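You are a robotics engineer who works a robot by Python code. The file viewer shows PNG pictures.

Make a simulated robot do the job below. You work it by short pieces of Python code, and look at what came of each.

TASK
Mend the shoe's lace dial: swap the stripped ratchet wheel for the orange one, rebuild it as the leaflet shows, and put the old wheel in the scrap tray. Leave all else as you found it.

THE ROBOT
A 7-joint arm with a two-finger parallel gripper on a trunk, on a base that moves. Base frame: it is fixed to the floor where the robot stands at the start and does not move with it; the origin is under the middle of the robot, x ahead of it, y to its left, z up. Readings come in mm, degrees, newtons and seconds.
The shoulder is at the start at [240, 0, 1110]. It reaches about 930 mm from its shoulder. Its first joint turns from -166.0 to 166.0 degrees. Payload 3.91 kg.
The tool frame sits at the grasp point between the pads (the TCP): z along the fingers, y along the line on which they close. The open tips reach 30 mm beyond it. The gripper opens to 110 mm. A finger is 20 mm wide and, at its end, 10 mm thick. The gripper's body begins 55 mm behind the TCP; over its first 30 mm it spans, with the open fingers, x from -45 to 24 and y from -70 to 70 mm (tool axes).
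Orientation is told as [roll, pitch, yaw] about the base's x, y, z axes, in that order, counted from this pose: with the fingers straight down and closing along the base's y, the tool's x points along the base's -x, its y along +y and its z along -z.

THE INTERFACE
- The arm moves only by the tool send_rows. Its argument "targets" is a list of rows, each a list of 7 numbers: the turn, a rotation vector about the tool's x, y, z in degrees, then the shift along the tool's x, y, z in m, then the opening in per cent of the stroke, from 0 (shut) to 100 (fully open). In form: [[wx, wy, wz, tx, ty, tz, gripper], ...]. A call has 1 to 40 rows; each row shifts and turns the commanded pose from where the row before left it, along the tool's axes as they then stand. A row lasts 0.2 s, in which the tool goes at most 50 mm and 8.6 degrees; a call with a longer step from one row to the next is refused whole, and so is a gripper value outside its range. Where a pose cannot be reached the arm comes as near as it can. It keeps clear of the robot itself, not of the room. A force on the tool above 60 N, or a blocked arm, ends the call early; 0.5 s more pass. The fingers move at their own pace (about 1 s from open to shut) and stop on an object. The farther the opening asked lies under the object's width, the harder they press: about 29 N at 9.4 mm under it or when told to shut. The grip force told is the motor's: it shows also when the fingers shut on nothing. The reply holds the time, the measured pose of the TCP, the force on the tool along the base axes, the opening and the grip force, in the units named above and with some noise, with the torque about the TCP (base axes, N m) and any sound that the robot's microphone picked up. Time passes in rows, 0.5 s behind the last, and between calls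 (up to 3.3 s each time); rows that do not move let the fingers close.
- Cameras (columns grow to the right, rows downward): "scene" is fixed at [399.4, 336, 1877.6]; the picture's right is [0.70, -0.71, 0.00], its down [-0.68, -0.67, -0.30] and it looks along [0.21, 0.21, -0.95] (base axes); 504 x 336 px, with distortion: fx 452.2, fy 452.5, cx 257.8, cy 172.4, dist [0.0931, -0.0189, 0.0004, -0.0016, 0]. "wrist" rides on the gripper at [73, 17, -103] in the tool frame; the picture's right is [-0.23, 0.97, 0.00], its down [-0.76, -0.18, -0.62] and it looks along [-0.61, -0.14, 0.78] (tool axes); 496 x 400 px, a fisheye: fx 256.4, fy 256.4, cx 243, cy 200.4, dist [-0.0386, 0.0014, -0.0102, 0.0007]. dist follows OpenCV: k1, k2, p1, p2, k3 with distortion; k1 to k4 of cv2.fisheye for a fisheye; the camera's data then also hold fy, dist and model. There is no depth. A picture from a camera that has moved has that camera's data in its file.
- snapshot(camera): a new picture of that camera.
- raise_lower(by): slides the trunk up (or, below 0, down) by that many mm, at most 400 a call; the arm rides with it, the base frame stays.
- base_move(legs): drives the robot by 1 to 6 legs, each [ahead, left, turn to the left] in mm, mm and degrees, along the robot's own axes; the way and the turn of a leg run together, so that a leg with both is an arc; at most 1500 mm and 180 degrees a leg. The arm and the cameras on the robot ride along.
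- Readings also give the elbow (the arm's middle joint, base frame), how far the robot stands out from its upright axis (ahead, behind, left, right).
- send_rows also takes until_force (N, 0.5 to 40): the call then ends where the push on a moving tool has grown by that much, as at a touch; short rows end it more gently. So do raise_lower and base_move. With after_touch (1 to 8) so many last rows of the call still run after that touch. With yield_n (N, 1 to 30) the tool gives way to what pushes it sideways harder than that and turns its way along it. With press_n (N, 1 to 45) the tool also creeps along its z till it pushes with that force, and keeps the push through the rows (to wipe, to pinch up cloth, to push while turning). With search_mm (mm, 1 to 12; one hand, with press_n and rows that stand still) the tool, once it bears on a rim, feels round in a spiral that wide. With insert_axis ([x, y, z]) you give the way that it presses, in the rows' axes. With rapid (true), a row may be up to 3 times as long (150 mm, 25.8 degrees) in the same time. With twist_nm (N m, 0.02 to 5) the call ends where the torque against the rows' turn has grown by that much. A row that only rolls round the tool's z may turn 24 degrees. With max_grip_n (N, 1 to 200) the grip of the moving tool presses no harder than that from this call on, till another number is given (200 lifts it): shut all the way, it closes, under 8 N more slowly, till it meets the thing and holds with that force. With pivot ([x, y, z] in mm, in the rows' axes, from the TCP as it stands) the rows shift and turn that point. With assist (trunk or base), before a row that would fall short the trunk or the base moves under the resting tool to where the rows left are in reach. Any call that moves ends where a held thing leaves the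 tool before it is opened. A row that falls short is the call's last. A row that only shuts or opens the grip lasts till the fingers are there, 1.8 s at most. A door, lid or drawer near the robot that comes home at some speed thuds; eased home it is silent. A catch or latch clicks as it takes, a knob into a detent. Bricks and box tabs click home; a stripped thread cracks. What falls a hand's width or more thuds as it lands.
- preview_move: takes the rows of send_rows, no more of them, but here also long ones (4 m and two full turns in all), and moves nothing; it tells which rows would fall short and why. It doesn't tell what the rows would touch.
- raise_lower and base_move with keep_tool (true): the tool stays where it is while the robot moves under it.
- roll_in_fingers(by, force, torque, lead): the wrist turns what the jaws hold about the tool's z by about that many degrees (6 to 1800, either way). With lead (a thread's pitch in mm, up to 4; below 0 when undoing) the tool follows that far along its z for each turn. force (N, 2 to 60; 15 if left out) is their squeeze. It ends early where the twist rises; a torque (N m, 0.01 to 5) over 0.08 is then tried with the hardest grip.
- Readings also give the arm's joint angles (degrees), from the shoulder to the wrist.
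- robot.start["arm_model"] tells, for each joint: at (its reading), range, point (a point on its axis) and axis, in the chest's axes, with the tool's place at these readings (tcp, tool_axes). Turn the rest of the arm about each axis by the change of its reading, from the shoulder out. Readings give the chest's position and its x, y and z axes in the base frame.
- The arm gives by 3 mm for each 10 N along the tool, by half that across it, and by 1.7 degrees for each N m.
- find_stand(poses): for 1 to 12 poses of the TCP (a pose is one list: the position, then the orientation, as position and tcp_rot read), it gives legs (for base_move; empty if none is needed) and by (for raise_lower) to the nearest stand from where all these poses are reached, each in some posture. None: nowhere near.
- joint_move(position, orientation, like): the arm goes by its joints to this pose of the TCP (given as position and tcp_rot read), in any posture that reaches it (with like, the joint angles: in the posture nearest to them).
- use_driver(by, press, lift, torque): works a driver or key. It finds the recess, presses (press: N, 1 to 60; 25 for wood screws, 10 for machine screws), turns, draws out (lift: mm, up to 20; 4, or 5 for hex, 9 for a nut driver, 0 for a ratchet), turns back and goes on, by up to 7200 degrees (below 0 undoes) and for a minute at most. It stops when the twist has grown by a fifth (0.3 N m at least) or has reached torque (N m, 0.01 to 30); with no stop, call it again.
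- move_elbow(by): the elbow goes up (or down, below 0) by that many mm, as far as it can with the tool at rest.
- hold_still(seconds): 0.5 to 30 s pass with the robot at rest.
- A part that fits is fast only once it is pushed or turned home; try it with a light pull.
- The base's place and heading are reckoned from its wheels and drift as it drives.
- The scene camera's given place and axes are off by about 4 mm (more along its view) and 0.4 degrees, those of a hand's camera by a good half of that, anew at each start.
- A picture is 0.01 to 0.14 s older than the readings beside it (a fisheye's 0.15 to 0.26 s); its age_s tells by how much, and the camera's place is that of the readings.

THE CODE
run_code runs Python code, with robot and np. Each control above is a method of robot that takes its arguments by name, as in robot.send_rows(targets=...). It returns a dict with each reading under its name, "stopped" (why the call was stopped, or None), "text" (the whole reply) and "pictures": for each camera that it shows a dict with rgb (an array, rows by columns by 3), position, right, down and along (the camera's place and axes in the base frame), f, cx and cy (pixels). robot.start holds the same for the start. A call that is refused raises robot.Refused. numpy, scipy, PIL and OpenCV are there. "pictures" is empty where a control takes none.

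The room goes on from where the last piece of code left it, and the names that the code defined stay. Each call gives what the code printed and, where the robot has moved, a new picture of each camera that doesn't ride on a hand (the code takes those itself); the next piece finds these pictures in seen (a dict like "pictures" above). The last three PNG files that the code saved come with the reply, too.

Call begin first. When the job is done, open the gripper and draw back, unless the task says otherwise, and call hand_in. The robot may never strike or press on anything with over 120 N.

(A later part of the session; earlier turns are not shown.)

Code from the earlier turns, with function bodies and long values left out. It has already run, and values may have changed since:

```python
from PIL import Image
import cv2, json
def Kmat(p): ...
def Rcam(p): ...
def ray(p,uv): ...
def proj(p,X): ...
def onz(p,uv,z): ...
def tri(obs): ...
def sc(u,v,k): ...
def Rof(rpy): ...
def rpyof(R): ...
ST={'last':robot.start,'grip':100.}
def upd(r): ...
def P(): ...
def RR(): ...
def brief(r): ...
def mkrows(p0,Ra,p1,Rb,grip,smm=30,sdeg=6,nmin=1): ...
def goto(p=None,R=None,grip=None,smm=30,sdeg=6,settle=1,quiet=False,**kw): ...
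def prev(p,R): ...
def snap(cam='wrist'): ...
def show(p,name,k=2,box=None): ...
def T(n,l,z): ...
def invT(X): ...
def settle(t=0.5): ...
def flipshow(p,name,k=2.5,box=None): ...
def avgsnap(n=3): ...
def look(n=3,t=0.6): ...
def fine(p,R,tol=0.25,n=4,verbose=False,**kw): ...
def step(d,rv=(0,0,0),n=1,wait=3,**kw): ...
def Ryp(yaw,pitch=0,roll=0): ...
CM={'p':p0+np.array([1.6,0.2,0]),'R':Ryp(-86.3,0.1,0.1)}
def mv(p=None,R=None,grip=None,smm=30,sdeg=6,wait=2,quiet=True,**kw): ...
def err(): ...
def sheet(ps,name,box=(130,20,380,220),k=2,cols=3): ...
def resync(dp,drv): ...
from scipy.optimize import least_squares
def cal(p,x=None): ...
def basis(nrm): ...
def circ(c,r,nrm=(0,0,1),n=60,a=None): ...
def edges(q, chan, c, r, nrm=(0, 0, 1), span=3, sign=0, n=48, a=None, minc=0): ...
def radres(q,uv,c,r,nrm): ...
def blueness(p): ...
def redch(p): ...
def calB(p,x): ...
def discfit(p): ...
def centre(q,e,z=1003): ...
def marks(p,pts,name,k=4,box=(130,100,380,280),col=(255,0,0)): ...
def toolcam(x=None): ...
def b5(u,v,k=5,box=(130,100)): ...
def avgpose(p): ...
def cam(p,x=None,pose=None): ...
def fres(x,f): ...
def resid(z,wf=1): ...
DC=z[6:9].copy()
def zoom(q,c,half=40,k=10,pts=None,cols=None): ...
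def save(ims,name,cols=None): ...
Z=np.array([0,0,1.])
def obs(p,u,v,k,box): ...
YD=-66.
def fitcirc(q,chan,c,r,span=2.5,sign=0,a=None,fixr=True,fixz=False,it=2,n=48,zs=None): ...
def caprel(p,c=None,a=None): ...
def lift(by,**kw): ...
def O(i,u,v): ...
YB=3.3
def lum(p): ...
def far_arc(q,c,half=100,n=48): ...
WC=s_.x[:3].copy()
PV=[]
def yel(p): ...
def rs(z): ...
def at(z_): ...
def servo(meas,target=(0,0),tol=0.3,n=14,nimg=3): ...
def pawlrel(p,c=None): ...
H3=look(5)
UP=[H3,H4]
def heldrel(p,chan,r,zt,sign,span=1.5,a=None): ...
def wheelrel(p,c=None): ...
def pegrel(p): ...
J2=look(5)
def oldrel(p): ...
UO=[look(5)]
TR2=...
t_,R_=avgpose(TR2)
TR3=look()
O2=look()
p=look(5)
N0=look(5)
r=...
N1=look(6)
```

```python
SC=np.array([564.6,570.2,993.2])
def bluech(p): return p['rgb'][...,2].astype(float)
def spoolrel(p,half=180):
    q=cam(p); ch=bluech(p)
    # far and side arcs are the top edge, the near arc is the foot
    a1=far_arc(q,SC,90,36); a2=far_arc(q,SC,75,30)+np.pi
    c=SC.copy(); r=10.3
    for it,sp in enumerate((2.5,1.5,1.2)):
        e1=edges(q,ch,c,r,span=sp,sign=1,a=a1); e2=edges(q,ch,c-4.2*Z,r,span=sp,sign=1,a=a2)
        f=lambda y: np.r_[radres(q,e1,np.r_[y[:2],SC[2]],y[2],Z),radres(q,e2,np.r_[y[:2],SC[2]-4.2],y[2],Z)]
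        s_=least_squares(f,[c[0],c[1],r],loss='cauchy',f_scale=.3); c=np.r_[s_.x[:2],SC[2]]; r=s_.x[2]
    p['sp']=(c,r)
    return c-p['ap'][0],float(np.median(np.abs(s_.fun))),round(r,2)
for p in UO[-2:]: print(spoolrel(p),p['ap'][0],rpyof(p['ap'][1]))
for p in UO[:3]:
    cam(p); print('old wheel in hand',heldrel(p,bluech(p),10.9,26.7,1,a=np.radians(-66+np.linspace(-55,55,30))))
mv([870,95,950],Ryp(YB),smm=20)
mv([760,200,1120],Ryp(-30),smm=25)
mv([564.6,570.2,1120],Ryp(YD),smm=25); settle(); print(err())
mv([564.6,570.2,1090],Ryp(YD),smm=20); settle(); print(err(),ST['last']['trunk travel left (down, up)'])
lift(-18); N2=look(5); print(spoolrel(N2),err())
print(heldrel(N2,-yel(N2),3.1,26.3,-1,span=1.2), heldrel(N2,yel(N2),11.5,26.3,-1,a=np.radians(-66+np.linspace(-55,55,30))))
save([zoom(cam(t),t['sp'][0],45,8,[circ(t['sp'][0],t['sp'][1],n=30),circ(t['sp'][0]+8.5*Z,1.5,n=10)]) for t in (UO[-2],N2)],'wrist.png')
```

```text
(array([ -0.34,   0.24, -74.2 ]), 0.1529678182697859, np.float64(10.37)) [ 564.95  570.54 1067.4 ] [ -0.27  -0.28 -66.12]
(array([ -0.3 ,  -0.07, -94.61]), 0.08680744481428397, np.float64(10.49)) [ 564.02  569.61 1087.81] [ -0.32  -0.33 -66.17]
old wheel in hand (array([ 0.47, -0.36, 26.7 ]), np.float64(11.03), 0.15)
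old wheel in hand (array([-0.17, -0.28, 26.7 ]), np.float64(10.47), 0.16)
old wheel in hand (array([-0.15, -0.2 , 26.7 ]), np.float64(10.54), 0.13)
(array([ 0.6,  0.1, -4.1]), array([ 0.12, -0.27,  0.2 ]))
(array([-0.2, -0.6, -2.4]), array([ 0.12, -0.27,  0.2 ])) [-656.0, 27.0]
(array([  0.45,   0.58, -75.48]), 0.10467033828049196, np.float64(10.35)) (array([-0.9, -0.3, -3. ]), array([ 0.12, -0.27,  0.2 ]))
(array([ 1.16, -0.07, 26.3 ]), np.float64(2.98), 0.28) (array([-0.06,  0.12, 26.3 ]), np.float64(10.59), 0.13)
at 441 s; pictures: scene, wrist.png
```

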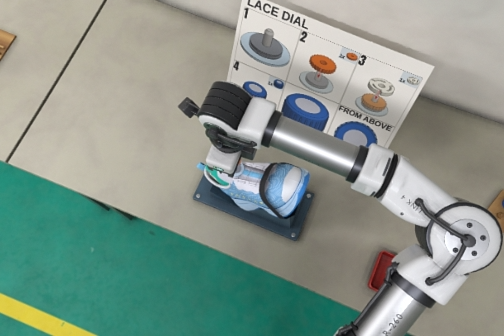

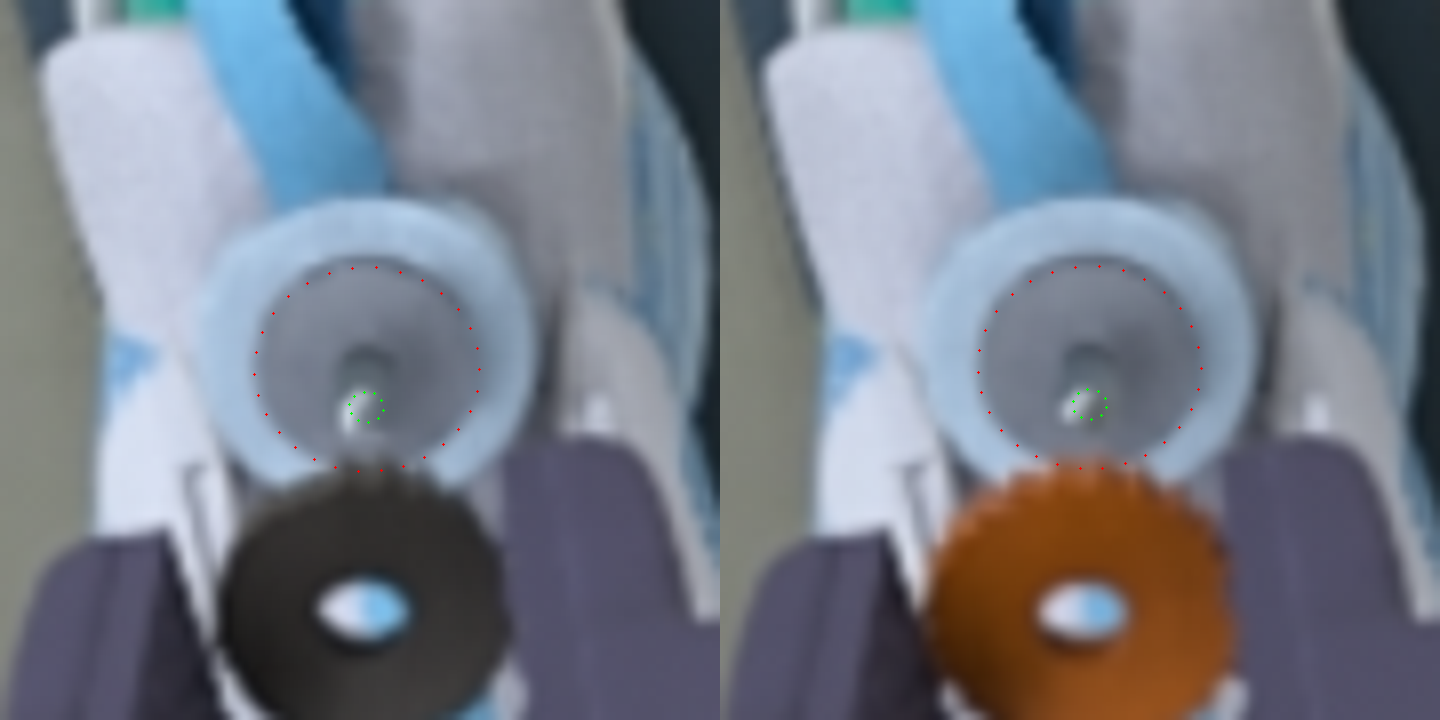

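```python
resync([-0.2,-0.3,-3.0],[0.1,-0.25,0.2])
def holec(p):
    ch=bluech(p); u0=proj(toolcam(),[0,0,28.5]); x0,y0=int(round(u0[0])),int(round(u0[1]))
    sub=ch[y0-8:y0+9,x0-9:x0+10]; lo=np.percentile(sub,30); hi=sub.max(); w=np.clip((sub-lo)/(hi-lo)*1.6-0.3,0,1)
    yy,xx=np.mgrid[y0-8:y0+9,x0-9:x0+10]; uv=np.array([(xx*w).sum(),(yy*w).sum()])/w.sum()
    return uv,onz(toolcam(),uv,28.5)
print(holec(UO[-2]),holec(UO[-1]),holec(N2))
ho=holec(UO[-2])[1]; hn=holec(N2)[1]
print('old hole in world',UO[-2]['ap'][1]@ho,'new',N2['ap'][1]@hn)
def postrel(p,h=hn):
    rel,res,r=spoolrel(p); return rel-np.r_[(p['ap'][1]@h)[:2],0],res,r
print('ref',postrel(UO[-2],ho),postrel(UO[-1],ho))
mv([564.6,570.2,1070],Ryp(YD))
p,rel=servo(postrel,tol=0.25,nimg=4); N3=p; print(err())
```

```text
(array([241.04, 155.7 ]), array([ 0.45,  0.01, 28.5 ])) (array([241.11, 155.76]), array([ 0.4 ,  0.04, 28.5 ])) (array([240.98, 155.86]), array([ 0.35, -0.05, 28.5 ]))
old hole in world [ -0.24   0.24 -28.5 ] new [ -0.06   0.35 -28.5 ]
ref (array([ -0.11,   0.  , -74.2 ]), 0.1529678182697859, np.float64(10.37)) (array([ -0.05,  -0.28, -94.61]), 0.08680744481428397, np.float64(10.49))
  rel [  0.33   0.32 -76.43] res 0.14 10.33
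  rel [  1.12  -0.79 -77.43] res 0.10 10.39
  rel [  0.24   0.38 -76.4 ] res 0.16 10.31
  rel [ -0.22   0.15 -76.23] res 0.13 10.32
(array([-1.07, -0.35, -1.2 ]), array([-0.17,  0.14, -0.  ]))
at 448 s; pictures: scene
```

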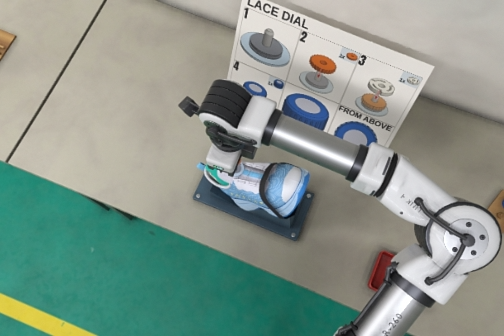

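```python
r=lift(-33,until_force=2); brief(r); N4=look(5)
if not r['stopped']:
    r=lift(-16,until_force=2); brief(r)
r=settle(1); brief(r); N5=look(5); print(avgpose(N5)[0])
save([np.array(Image.fromarray(p['rgb']).crop((190,90,300,210)).resize((660,720),Image.BICUBIC)) for p in (N4,UO[3],N5,UO[0])],'wrist.png',2)
```

```text
t 450.8 pos [564.7, 570.2, 1036.2] rot [-0.2, -0.1, -66.0] F [0.3, -0.5, 0.5] M [-0.04, 0.0, 0.04] open 22.3 ff 10.8 stop None
t 452.7 pos [564.5, 569.8, 1028.2] rot [-0.2, -0.1, -66.0] F [-0.6, -0.8, -0.6] M [0.0, -0.01, -0.04] open 22.3 ff 11.0 stop the force on the tool changed by as much as was asked; the commanded pose is now the measured one
    ['stopped: the force on the tool changed by as much as was asked; the commanded pose is now the measured one']
t 453.7 pos [564.7, 569.9, 1028.0] rot [-0.2, 0.0, -66.0] F [-0.4, 0.2, -1.0] M [0.0, -0.02, 0.03] open 22.3 ff 10.8 stop None
    ['mean force: [-0.04, 0.0, -0.26]']
[ 564.87  570.15 1028.23]
at 454 s; pictures: scene, wrist.png
```

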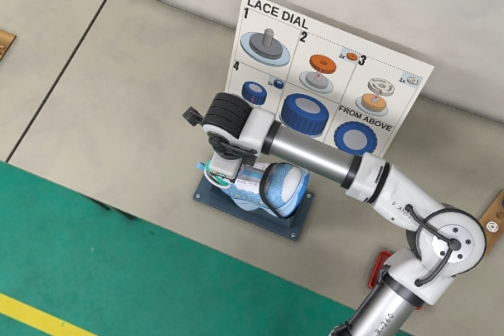

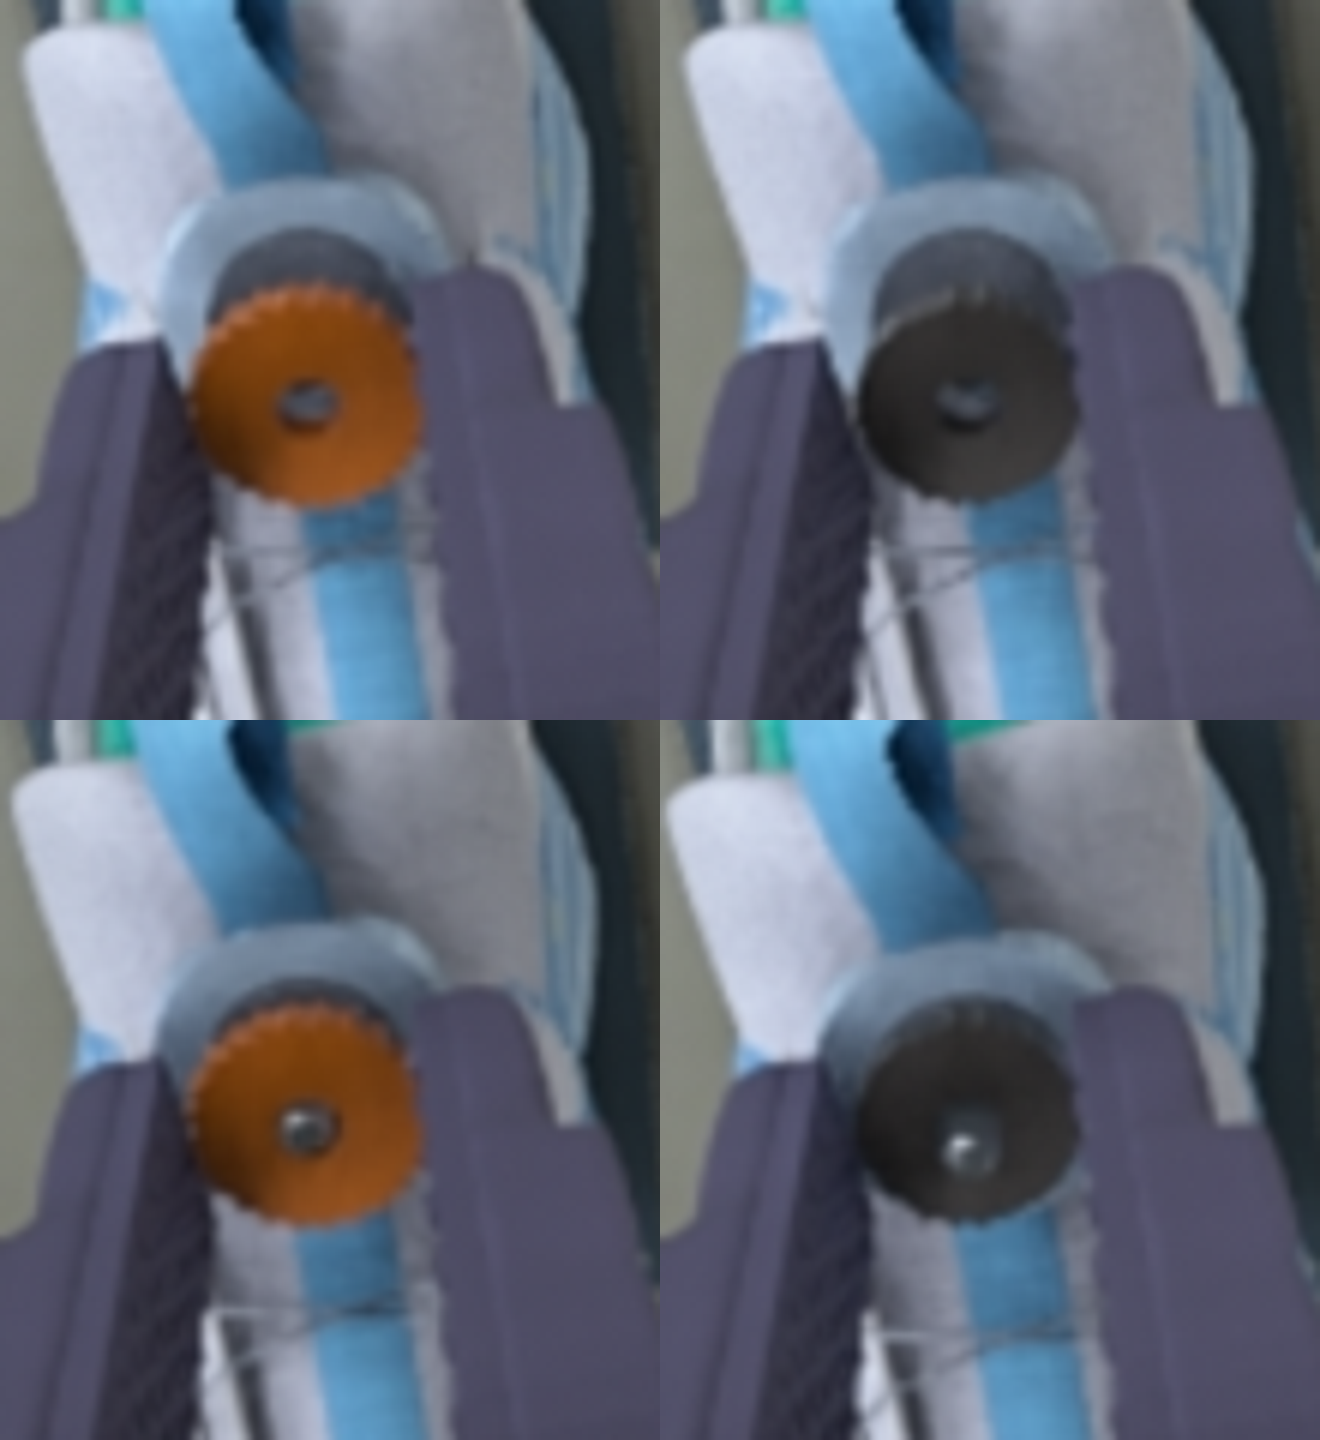

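```python
CM['p']=avgpose(N5)[0].copy()
for i in range(5):
    r=lift(-1.2,until_force=5); r2=settle(0.8); print(r['position'],r['ft_force'],r['stopped'],r2['text'].split('mean force:')[1].split('\n')[0],[l for l in r['text'].split('\n') if 'heard' in l])
    mf=json.loads(r2['text'].split('mean force:')[1].split('\n')[0])
    if r['stopped'] or mf[2]>1.5: break
N6=look(5); print(avgpose(N6)[0])
save([np.array(Image.fromarray(p['rgb']).crop((190,90,300,210)).resize((660,720),Image.BICUBIC)) for p in (N6,UO[0])],'wrist.png',2)
```

```text
[564.1, 570.2, 1027.3] [0.1, 0.0, -0.2] None  [-0.52, 0.27, 0.28] []
[564.9, 570.4, 1026.5] [-0.3, -0.3, -0.6] None  [-0.31, -0.26, 0.17] []
[564.8, 569.6, 1026.3] [0.1, 0.6, 0.6] None  [-0.12, 0.25, 0.22] []
[564.6, 571.0, 1024.2] [0.6, -0.5, 0.4] None  [-0.06, 0.31, -0.52] []
[565.5, 569.8, 1024.4] [0.1, -0.2, 2.1] None  [0.29, 0.07, 2.71] []
[ 565.16  569.81 1023.69]
at 462 s; pictures: scene, wrist.png
```

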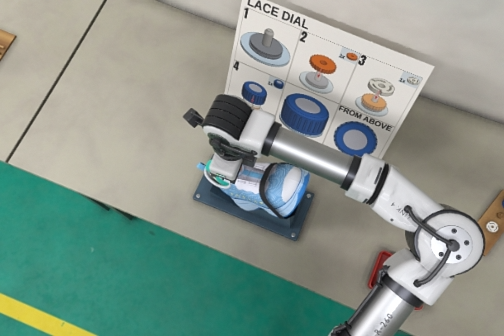

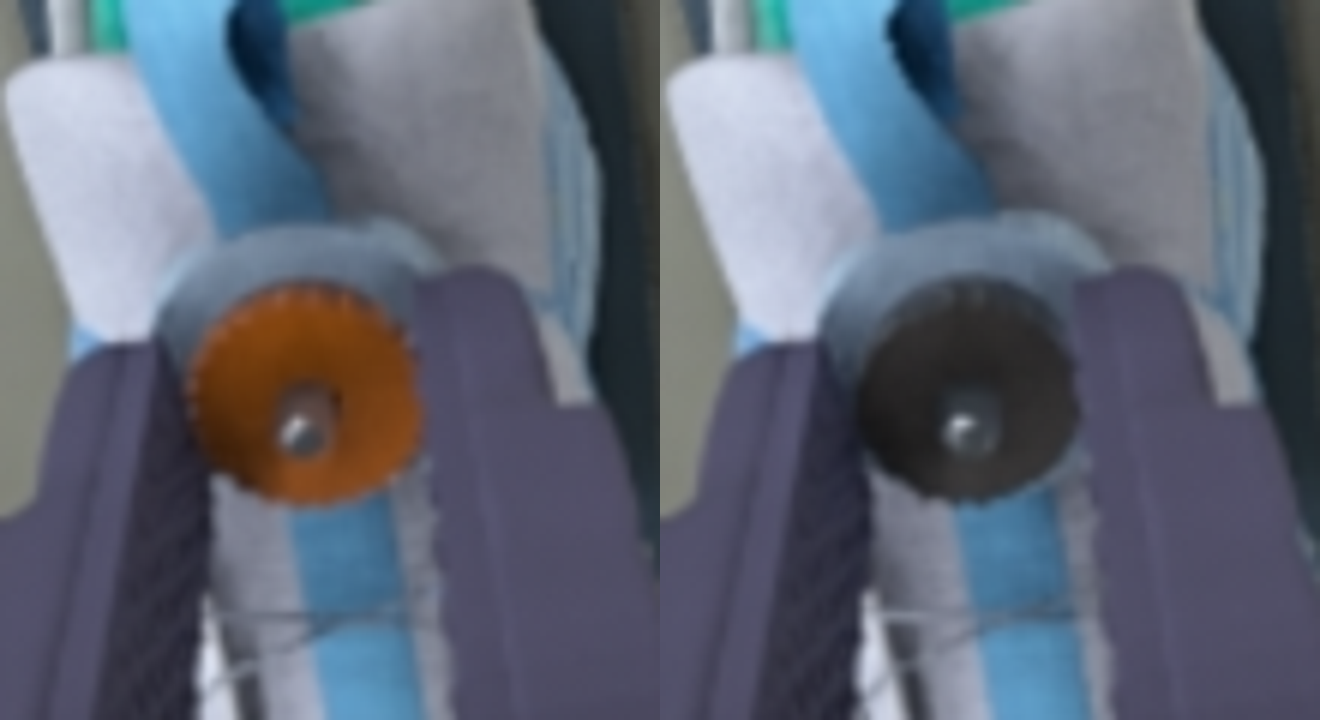

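```python
lift(0.6); mv(grip=32,wait=7); r=settle(); brief(r)
N7=look(5)
r=lift(20,until_force=5); N8=look(5)
r=lift(26); N9=look(5); print(err())
save([np.array(Image.fromarray(p['rgb']).crop((190,90,300,210)).resize((495,540),Image.BICUBIC)) for p in (N7,N8,N9)],'wrist.png',3)
NC=np.array([564.6,570.2,997.3])
for p in (N7,N8,N9): print(wheelrel(p,NC)[0], fitcirc(cam(p),yel(p),NC,11.5,span=2.5,sign=-1,a=far_arc(cam(p),NC,110),fixr=False,fixz=True),p['ap'][0])
```

```text
t 465.4 pos [565.5, 569.8, 1024.4] rot [-0.2, 0.0, -66.0] F [0.1, 0.7, -0.5] M [0.0, 0.02, -0.01] open 35.5 ff 0.0 stop None
    ['mean force: [-0.29, -0.21, 0.25]']
(array([ 0.73, -0.05, -0.43]), array([-0.08,  0.18, -0.  ]))
[ -0.47   0.06 -26.39] (array([564.8 , 570.32, 997.3 ]), np.float64(11.446000543620487), 0.08587009334892473, 48) [ 565.16  569.81 1023.69]
[ -1.08   0.08 -45.83] (array([565.36, 569.96, 997.3 ]), np.float64(11.236617312610207), 0.13010003307140572, 48) [ 565.85  569.34 1043.13]
[ -0.98  -0.47 -71.87] (array([564.8 , 570.46, 997.3 ]), np.float64(11.378767263537114), 0.10661667606347913, 48) [ 565.5   570.07 1069.17]
at 470 s; pictures: scene, wrist.png
```

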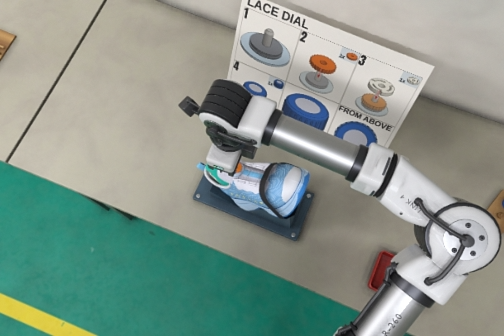

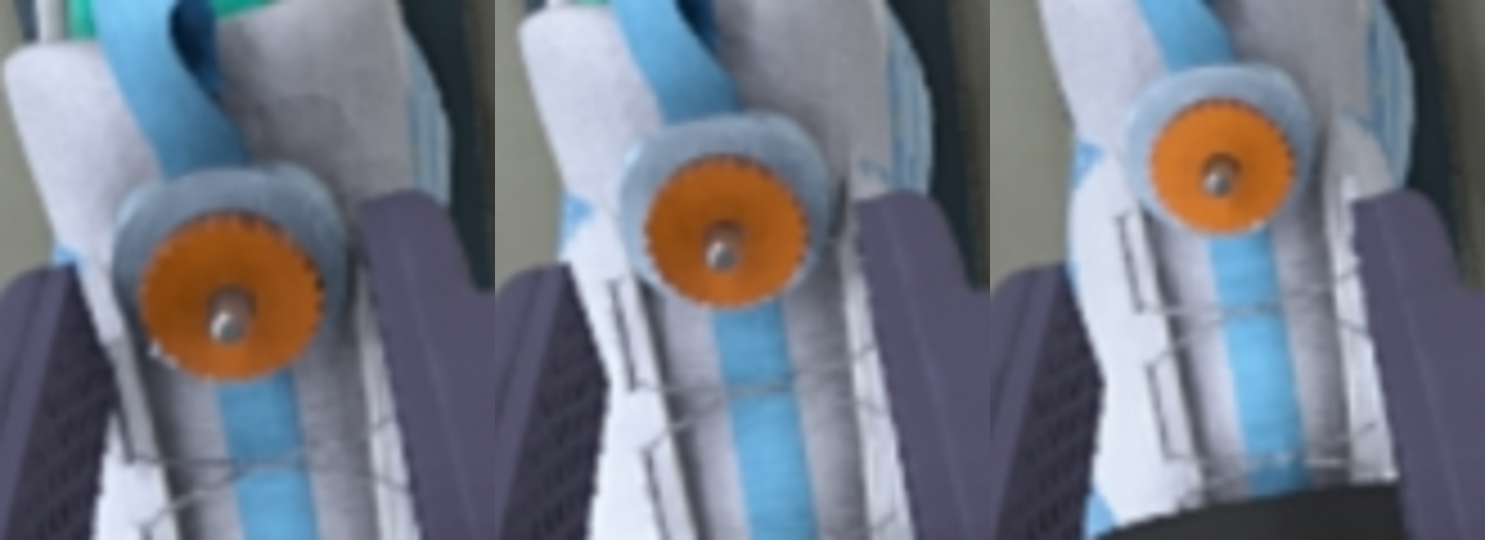

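```python
resync([0.6,0,-0.3],[-0.08,0.15,0])
mv([565,570,1120],Ryp(YD),smm=25)
mv([760,200,1120],Ryp(-30),smm=30)
mv([908.3,93.5,920],Ryp(YB),smm=25); settle(); print(err(),ST['last']['trunk travel left (down, up)'])
e1=err()
mv([908.3,93.5,885],Ryp(YB),smm=20); settle(); e2=err(); print(e2)
resync((e1[0]+e2[0])/2,(e1[1]+e2[1])/2*0.7)
lift(-24)
PB=np.array([908.3,93.5,818.7])
def pawlB(p):
    q=cam(p)
    c1,rr,res,n=fitcirc(q,bluech(p),PB,12,span=3,sign=-1,a=far_arc(q,PB,105),fixr=False,fixz=True)
    c2,r2,res2,n2=fitcirc(q,bluech(p),c1,3.1,span=1.2,sign=1,fixr=False,fixz=True)
    return (c1+c2)/2-p['ap'][0],res2,(float(round(rr,2)),float(round(r2,2)),np.round(c1-c2,2)[:2])
mv([908.3,93.5,859],Ryp(YB),smm=10)
p,rel=servo(pawlB)
mv(grip=9,wait=5)
r=lift(-6,until_force=3); brief(r)
if not r['stopped']:
    r=lift(-8,until_force=2.5); brief(r)
r=settle(1.0); brief(r)
O2=look(); print(avgpose(O2)[0])
CM['p']=np.r_[CM['p'][:2],avgpose(O2)[0][2]]
lift(2.5); mv(grip=32,wait=6)
p=look(); print(pawlB(p))
save([zoom(cam(t),PB,40,9,[circ(PB,12)]) for t in (O2,p)],'wrist.png')
```

```text
(array([-0.4,  0.7,  0.5]), array([-0.21,  0.09,  0.2 ])) [-638.0, 45.0]
(array([1.2, 1.7, 1.5]), array([-0.21,  0.09,  0.2 ]))
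  rel [ -0.51   0.4  -41.14] res 0.07 (12.09, 3.0, array([-0.04, -0.08]))
  rel [  0.27  -0.75 -39.74] res 0.11 (12.05, 3.04, array([ 0.06, -0.05]))
  rel [  0.2   -0.4  -40.14] res 0.09 (12.12, 3.0, array([0.01, 0.03]))
  rel [  0.43   1.09 -40.88] res 0.08 (12.21, 3.02, array([-0.13, -0.04]))
  rel [  1.16   0.23 -41.05] res 0.08 (12.2, 3.01, array([-0.07, -0.06]))
  rel [  0.11   1.25 -40.45] res 0.10 (12.2, 3.01, array([-0.12, -0.08]))
  rel [  0.16  -0.32 -40.59] res 0.05 (12.15, 3.03, array([-0.  , -0.02]))
t 496.0 pos [907.9, 93.1, 853.1] rot [0.3, -0.1, 3.1] F [-0.5, -1.4, 0.1] M [-0.03, -0.05, -0.02] open 10.3 ff 0.0 stop None
t 497.2 pos [908.3, 92.9, 849.1] rot [0.3, -0.1, 3.1] F [0.4, -0.1, -0.8] M [-0.03, 0.0, 0.01] open 10.3 ff 0.1 stop the force on the tool changed by as much as was asked; the commanded pose is now the measured one
    ['stopped: the force on the tool changed by as much as was asked; the commanded pose is now the measured one']
t 498.2 pos [908.4, 92.9, 848.9] rot [0.3, -0.1, 3.1] F [0.1, -0.4, -0.3] M [0.0, 0.0, -0.01] open 10.3 ff 0.1 stop None
    ['mean force: [-0.04, 0.21, 0.05]']
[908.83  92.87 848.85]
(array([ -0.62,   0.18, -31.4 ]), 0.09434612004035979, (12.04, 3.03, array([-0.09, -0.03])))
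at 502 s; pictures: scene, wrist.png
```

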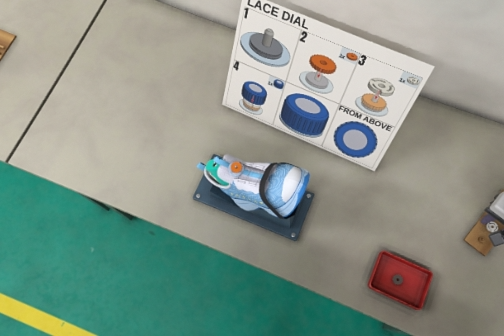

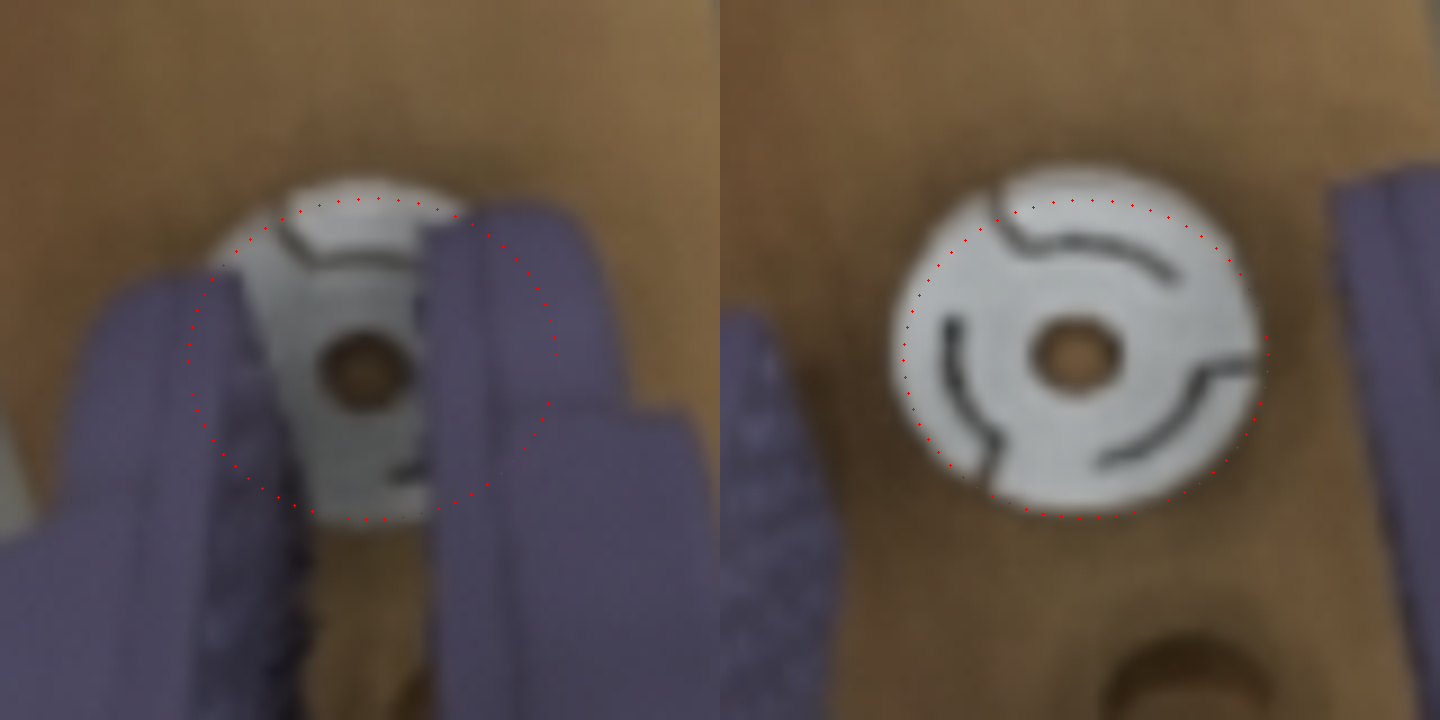

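```python
r=lift(-5.9,until_force=4); brief(r)
p=look(5); print(pawlB(p))
r=mv(grip=0,wait=10,quiet=False,max_grip_n=12); r=settle(1); brief(r)
M0=look(5)
r=lift(3,until_force=4); brief(r)
if not r['stopped']:
    r=lift(40,until_force=4); brief(r)
M1=look(6)
for t in (J2,M0):
    cam(t); print(heldrel(t,bluech(t),3.1,26.7,1,span=1.2), heldrel(t,bluech(t),12,26.7,-1,a=np.radians(np.linspace(-50,50,30))))
save([zoom(cam(t),t['ap'][0]-[0,0,27],45,8) for t in (M0,M1)],'wrist.png')
```

```text
t 503.0 pos [908.8, 92.8, 844.9] rot [0.3, -0.1, 3.1] F [0.1, 0.3, -0.3] M [-0.02, 0.02, 0.0] open 35.0 ff 0.0 stop None
(array([ -0.24,   0.18, -26.35]), 0.1332787604758608, (12.06, 3.08, array([0.05, 0.04])))
t 506.7 pos [908.7, 92.7, 844.6] rot [0.3, -0.1, 3.1] F [-1.1, 0.2, 0.7] M [0.01, 0.0, -0.03] open 22.4 ff 11.1 stop None
    ['mean force: [-0.07, 0.15, -0.05]', "joints allow a turn about the tool's z of: [320.0, -10.0]"]
t 507.7 pos [908.7, 92.7, 844.6] rot [0.3, -0.1, 3.1] F [-0.5, -0.2, 0.5] M [-0.01, 0.04, 0.0] open 22.4 ff 11.3 stop None
    ['mean force: [0.16, 0.11, 0.01]']
t 509.1 pos [907.4, 93.9, 849.0] rot [0.3, -0.1, 3.1] F [0.1, 0.6, 0.1] M [-0.01, -0.03, 0.0] open 22.4 ff 11.2 stop None
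t 512.1 pos [908.6, 93.1, 887.6] rot [0.3, -0.1, 3.1] F [0.0, -0.1, 0.0] M [-0.01, -0.02, 0.04] open 22.4 ff 10.7 stop None
(array([-0.25, -0.15, 26.7 ]), np.float64(3.13), 0.09) (array([ 0.04, -0.19, 26.7 ]), np.float64(12.28), 0.11)
(array([ 0.08, -0.06, 26.7 ]), np.float64(3.1), 0.11) (array([-0.35, -0.12, 26.7 ]), np.float64(11.79), 0.09)
at 513 s; pictures: scene, wrist.png
```

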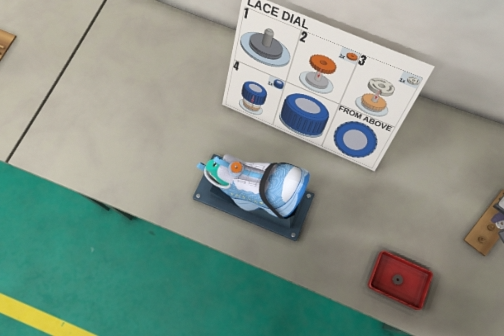

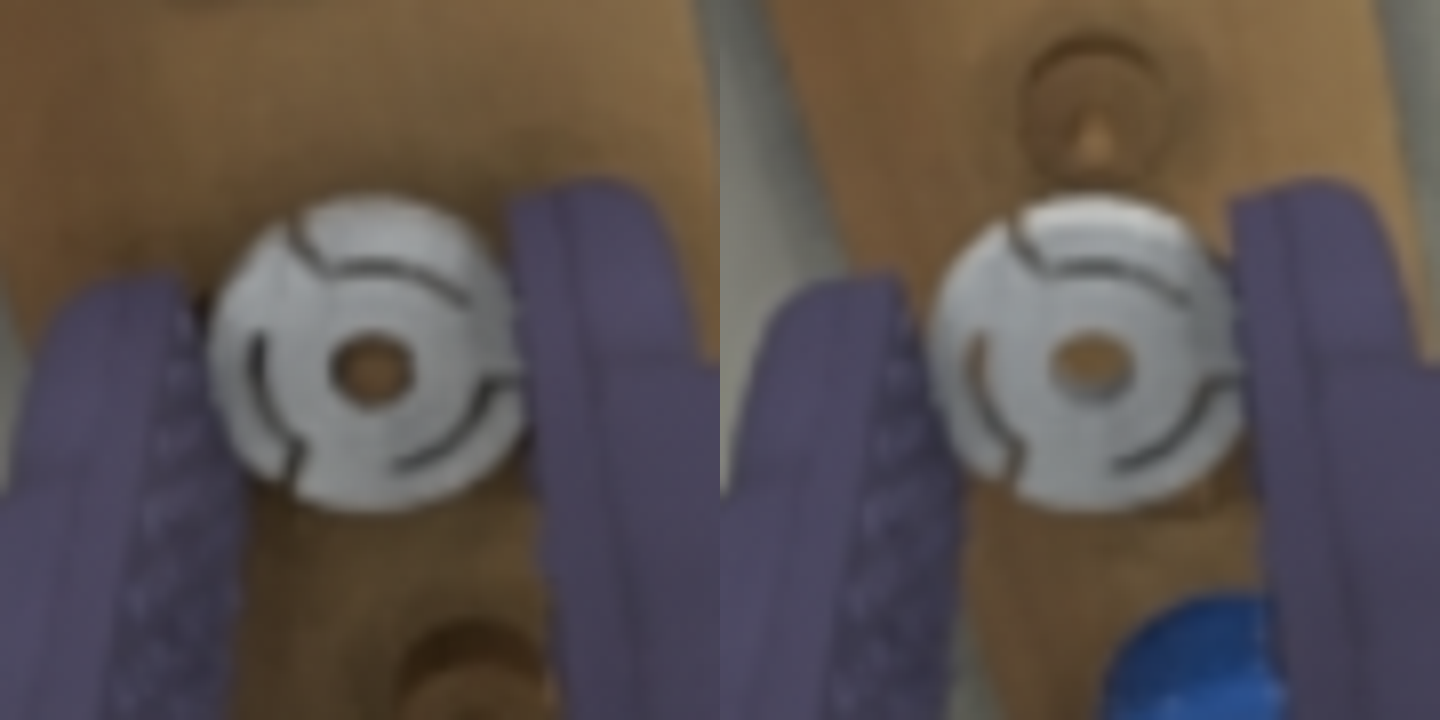

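```python
FLC=np.array([564.6,570.2,989.0])
def flangerel(p):
    q=cam(p); f=p['rgb'].astype(float); ch=f[...,2]-f[...,0]
    d=FLC-q['position']; a0=np.arctan2(d[1],d[0])
    a=a0+np.radians(np.r_[np.linspace(35,120,22),np.linspace(-120,-35,22),np.linspace(-160,-130,6)])
    c,rr,res,n=fitcirc(q,ch,FLC,16,span=2.2,sign=-1,a=a,fixr=False,fixz=True,it=3)
    return c-p['ap'][0],round(res,2),float(round(rr,2))
def newrel(p):
    q=cam(p); c,rr,res,n=fitcirc(q,yel(p),NC,11.4,span=2.5,sign=-1,a=far_arc(q,NC,115),fixr=False,fixz=True)
    return c-p['ap'][0],round(res,2),float(round(rr,2))
for nm,t in [('UO-2',UO[-2]),('UO-1',UO[-1]),('N2',N2),('N3',N3)]: print(nm,spoolrel(t)[0],flangerel(t))
for nm,t in [('UP-2',UP[-2]),('UP-1',UP[-1])]: print(nm,flangerel(t))
for nm,t in [('N8',N8),('N9',N9)]: print(nm,newrel(t),flangerel(t))
mv([890,95,950],Ryp(YB),smm=20)
mv([760,200,1120],Ryp(-30),smm=25)
mv([564.6,570.2,1120],Ryp(YD),smm=25); settle(); e1=err(); print(e1)
mv([564.6,570.2,1095],Ryp(YD),smm=20); settle(); e2=err(); print(e2,ST['last']['trunk travel left (down, up)'])
resync((e1[0]+e2[0])/2,(e1[1]+e2[1])/2*0.7)
lift(-15); M2=look(5); print(newrel(M2),flangerel(M2),err())
save([zoom(cam(M2),NC,45,10,[circ(M2['ap'][0]+newrel(M2)[0],11.4,n=30),circ(M2['ap'][0]+flangerel(M2)[0],16,n=40)])],'wrist.png')
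```

```text
UO-2 [ -0.34   0.24 -74.2 ] (array([ -0.51,   0.44, -78.4 ]), 0.26, 16.23)
UO-1 [ -0.3   -0.07 -94.61] (array([ -0.55,   0.06, -98.81]), 0.25, 16.37)
N2 [  0.45   0.58 -75.48] (array([  0.19,   1.04, -79.68]), 0.23, 16.32)
N3 [ -0.46   0.36 -76.23] (array([ -0.52,   0.6 , -80.43]), 0.33, 16.33)
UP-2 (array([ -0.36,   0.49, -74.01]), 0.36, 16.19)
UP-1 (array([ -0.48,  -0.03, -93.82]), 0.16, 16.24)
N8 (array([ -0.51,   0.64, -45.83]), 0.14, 11.25) (array([ -0.75,  -0.45, -54.13]), 0.53, 16.08)
N9 (array([ -0.71,   0.41, -71.87]), 0.11, 11.38) (array([ -0.8 ,  -0.84, -80.17]), 0.44, 16.18)
(array([3.4, 0.6, 0.4]), array([ 0.36, -0.06, -0.3 ]))
(array([ 3. , -1.2,  1.3]), array([ 0.36, -0.06, -0.3 ])) [-645.0, 37.0]
(array([ -2.25,   1.09, -84.68]), 0.07, 11.4) (array([ -2.22,  -0.29, -92.98]), 0.39, 16.3) (array([ 1.2 , -0.5 ,  0.95]), array([ 0.11, -0.02, -0.09]))
at 524 s; pictures: scene, wrist.png
```

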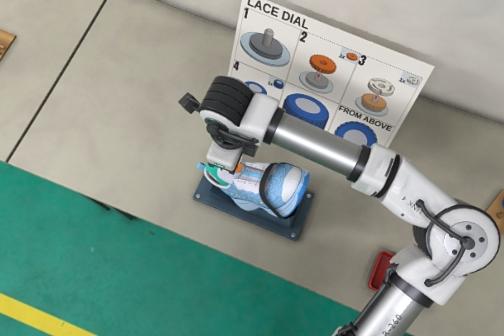

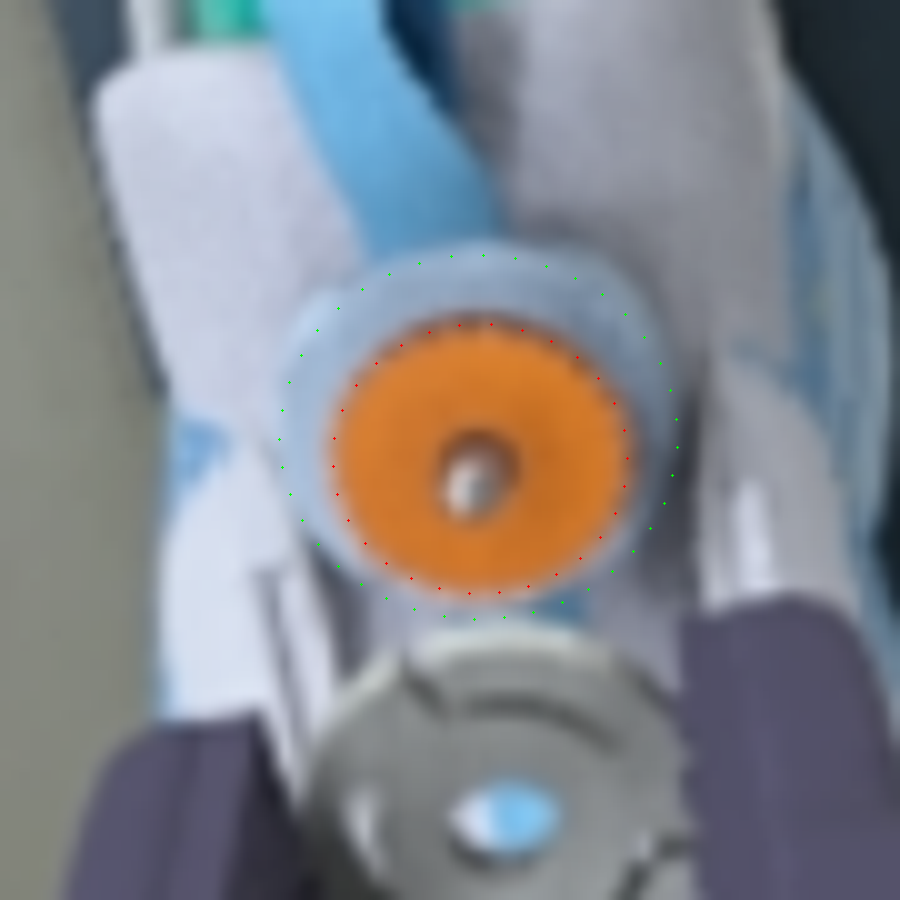

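```python
hp=np.array([0.2,-0.05,28.5])
def postrel2(p):
    rel,res,r=newrel(p); return rel-np.r_[(p['ap'][1]@hp)[:2],0],res,r
mv([564.6,570.2,1074],Ryp(YD))
p,rel=servo(postrel2,tol=0.25,nimg=4); M3=p
r=lift(rel[2]+38.5,until_force=4); brief(r); M4=look(5)
def shifts(a,b,pts,win=21):
    ga=cv2.GaussianBlur(cv2.cvtColor(a['rgb'],cv2.COLOR_RGB2GRAY),(0,0),0.7).astype(np.float32); gb=cv2.GaussianBlur(cv2.cvtColor(b['rgb'],cv2.COLOR_RGB2GRAY),(0,0),0.7).astype(np.float32)
    out=[]
    for (x,y) in pts:
        h=win//2; t=ga[y-h:y+h+1,x-h:x+h+1]; s_=gb[y-h-5:y+h+6,x-h-5:x+h+6]
        m=cv2.matchTemplate(s_,t,cv2.TM_CCOEFF_NORMED); m=cv2.resize(m,None,fx=20,fy=20,interpolation=cv2.INTER_CUBIC)
        _,mx,_,(u,v)=cv2.minMaxLoc(m); out.append([x,y,(u+.5)/20-.5-5,(v+.5)/20-.5-5,mx])
    return np.array(out)
print(shifts(UP[2],M4,[(228,115),(205,130),(196,98),(262,95),(280,125),(245,186),(241,156)],15))
save([np.array(Image.fromarray(p['rgb']).crop((190,90,300,210)).resize((660,720),Image.BICUBIC)) for p in (M4,UP[2])],'wrist.png',2)
```

```text
rel [  1.59   0.49 -76.95] res 0.08 11.3
  rel [ -0.56  -0.1  -76.16] res 0.10 11.33
  rel [  0.16   0.45 -76.64] res 0.08 11.36
  rel [  0.22   0.17 -77.98] res 0.11 11.38
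t 533.3 pos [565.9, 571.6, 1034.1] rot [-0.3, 0.1, -66.2] F [-0.1, 0.1, 0.0] M [0.0, -0.03, -0.02] open 22.4 ff 10.9 stop None
[[228.   115.    -0.33   0.47   1.  ]
 [205.   130.    -0.42  -0.47   1.  ]
 [196.    98.    -0.17   0.33   1.  ]
 [262.    95.    -0.08   0.53   1.  ]
 [280.   125.     0.53   1.17   0.91]
 [245.   186.     0.38   0.67   0.98]
 [241.   156.    -0.17  -0.12   1.  ]]
at 534 s; pictures: scene, wrist.png
```

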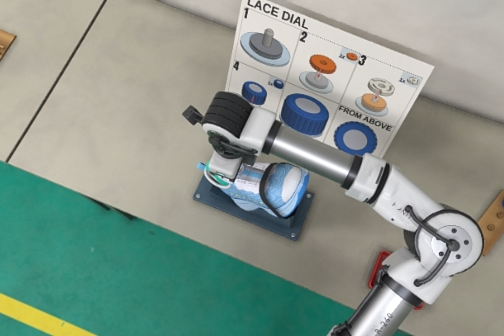

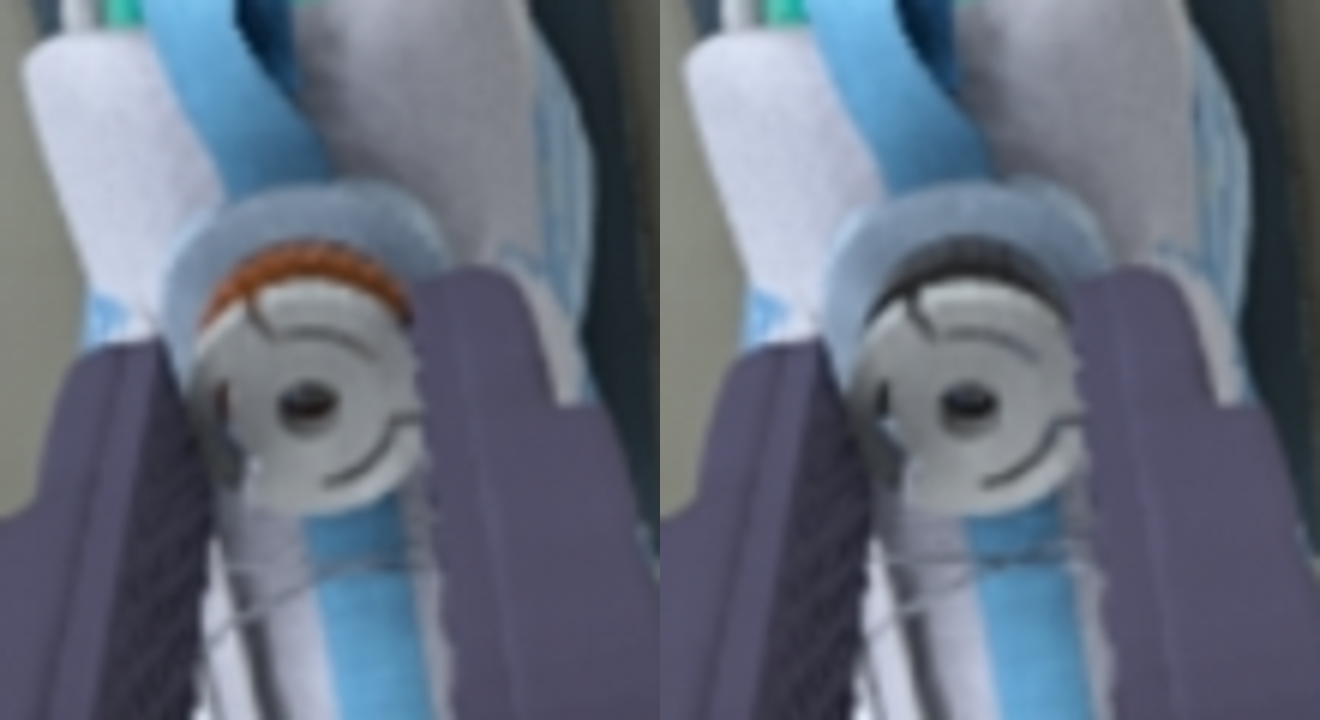

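```python
def meanf(t=0.8):
    r2=settle(t); return np.array(json.loads(r2['text'].split('mean force:')[1].split('\n')[0]))
def heard(r): return [l for l in r['text'].split('\n') if 'heard' in l]
for by in (-2.5,-2,-1,-1,-1,-1,-1):
    r=lift(by,until_force=5); mf=meanf(); print(by,r['position'],r['stopped'],mf,heard(r))
    if r['stopped'] or mf[2]>1.2: break
M5=look(5); print(avgpose(M5)[0])
print(shifts(H3,M5,[(228,115),(205,135),(196,102),(262,95),(245,190),(241,156)],15))
save([np.array(Image.fromarray(p['rgb']).crop((190,90,300,210)).resize((660,720),Image.BICUBIC)) for p in (M5,H3)],'wrist.png',2)
```

```text
-2.5 [565.6, 571.9, 1033.2] None [-0.11 -0.09 -0.07] []
-2 [564.1, 570.6, 1030.1] None [ 0.16 -0.24 -0.16] []
-1 [564.7, 570.5, 1028.6] None [ 0.13 -0.11  0.02] []
-1 [564.8, 570.3, 1028.8] None [ 0.03 -0.25 -0.12] []
-1 [564.6, 570.2, 1028.4] None [-0.5  -0.03  1.57] []
[ 565.11  570.04 1028.76]
[[228.   115.    -0.33  -0.58   1.  ]
 [205.   135.    -0.38  -1.58   1.  ]
 [196.   102.     0.28  -0.33   1.  ]
 [262.    95.     0.22  -0.58   1.01]
 [245.   190.    -0.38  -0.47   0.99]
 [241.   156.    -0.28  -0.08   0.99]]
at 542 s; pictures: scene, wrist.png
```

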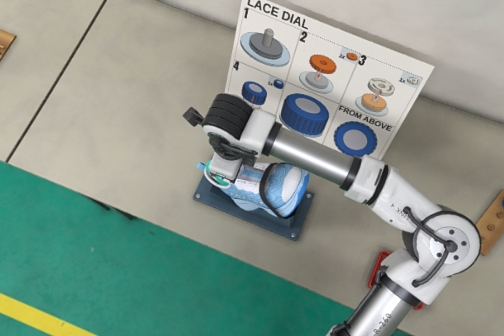

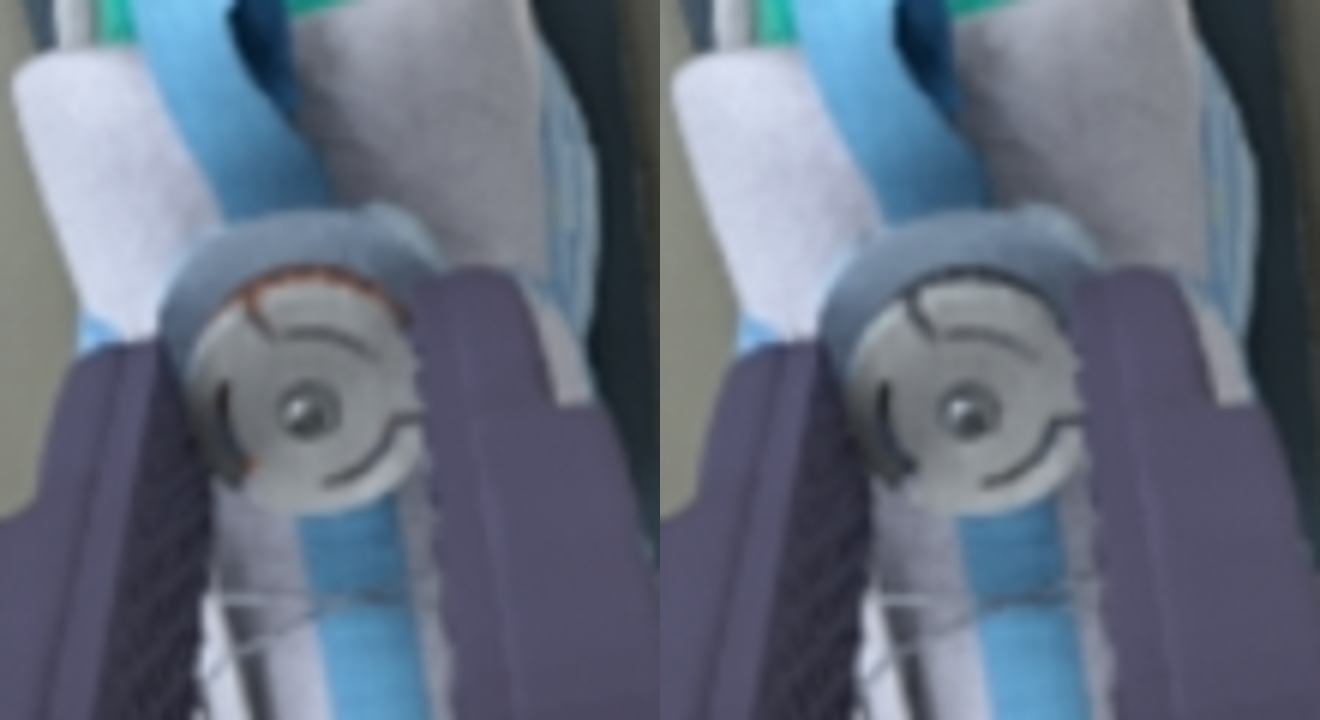

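```python
lift(0.4); mv(grip=34,wait=7); r=settle(); brief(r); M6=look(5)
r=lift(45,until_force=5); M7=look(5); print(pawlrel(M7),err())
mv([565,570,1080],Ryp(24),grip=45,smm=15)
mv([553,565,1053],Ryp(24,-45),smm=15); M8=look(5); print(err(),ST['last']['ft_force'])
mv([565,570,1120],Ryp(24),smm=20)
save([zoom(cam(M6),DC-9*Z,36,9),zoom(cam(M7),DC-9*Z,36,9),zoom(cam(M8),DC-9*Z,36,9),zoom(cam(PV[1]),DC-9*Z,36,9)],'wrist.png',2)
```

```text
t 545.0 pos [564.6, 570.2, 1028.4] rot [-0.3, 0.1, -66.2] F [-0.6, 0.6, -0.4] M [0.01, 0.03, 0.02] open 37.2 ff 0.0 stop None
    ['mean force: [0.27, 0.06, 0.37]']
(array([ -0.31,   0.02, -70.71]), 0.1330145954643647, np.float64(3.2)) (array([-1.26,  0.61, -0.52]), array([-0.03,  0.31, -0.2 ]))
(array([-2.2, -0.5,  1.4]), array([ 0.08, -0.18,  0.1 ])) [-0.6, 0.0, 0.3]
at 558 s; pictures: scene, wrist.png
```

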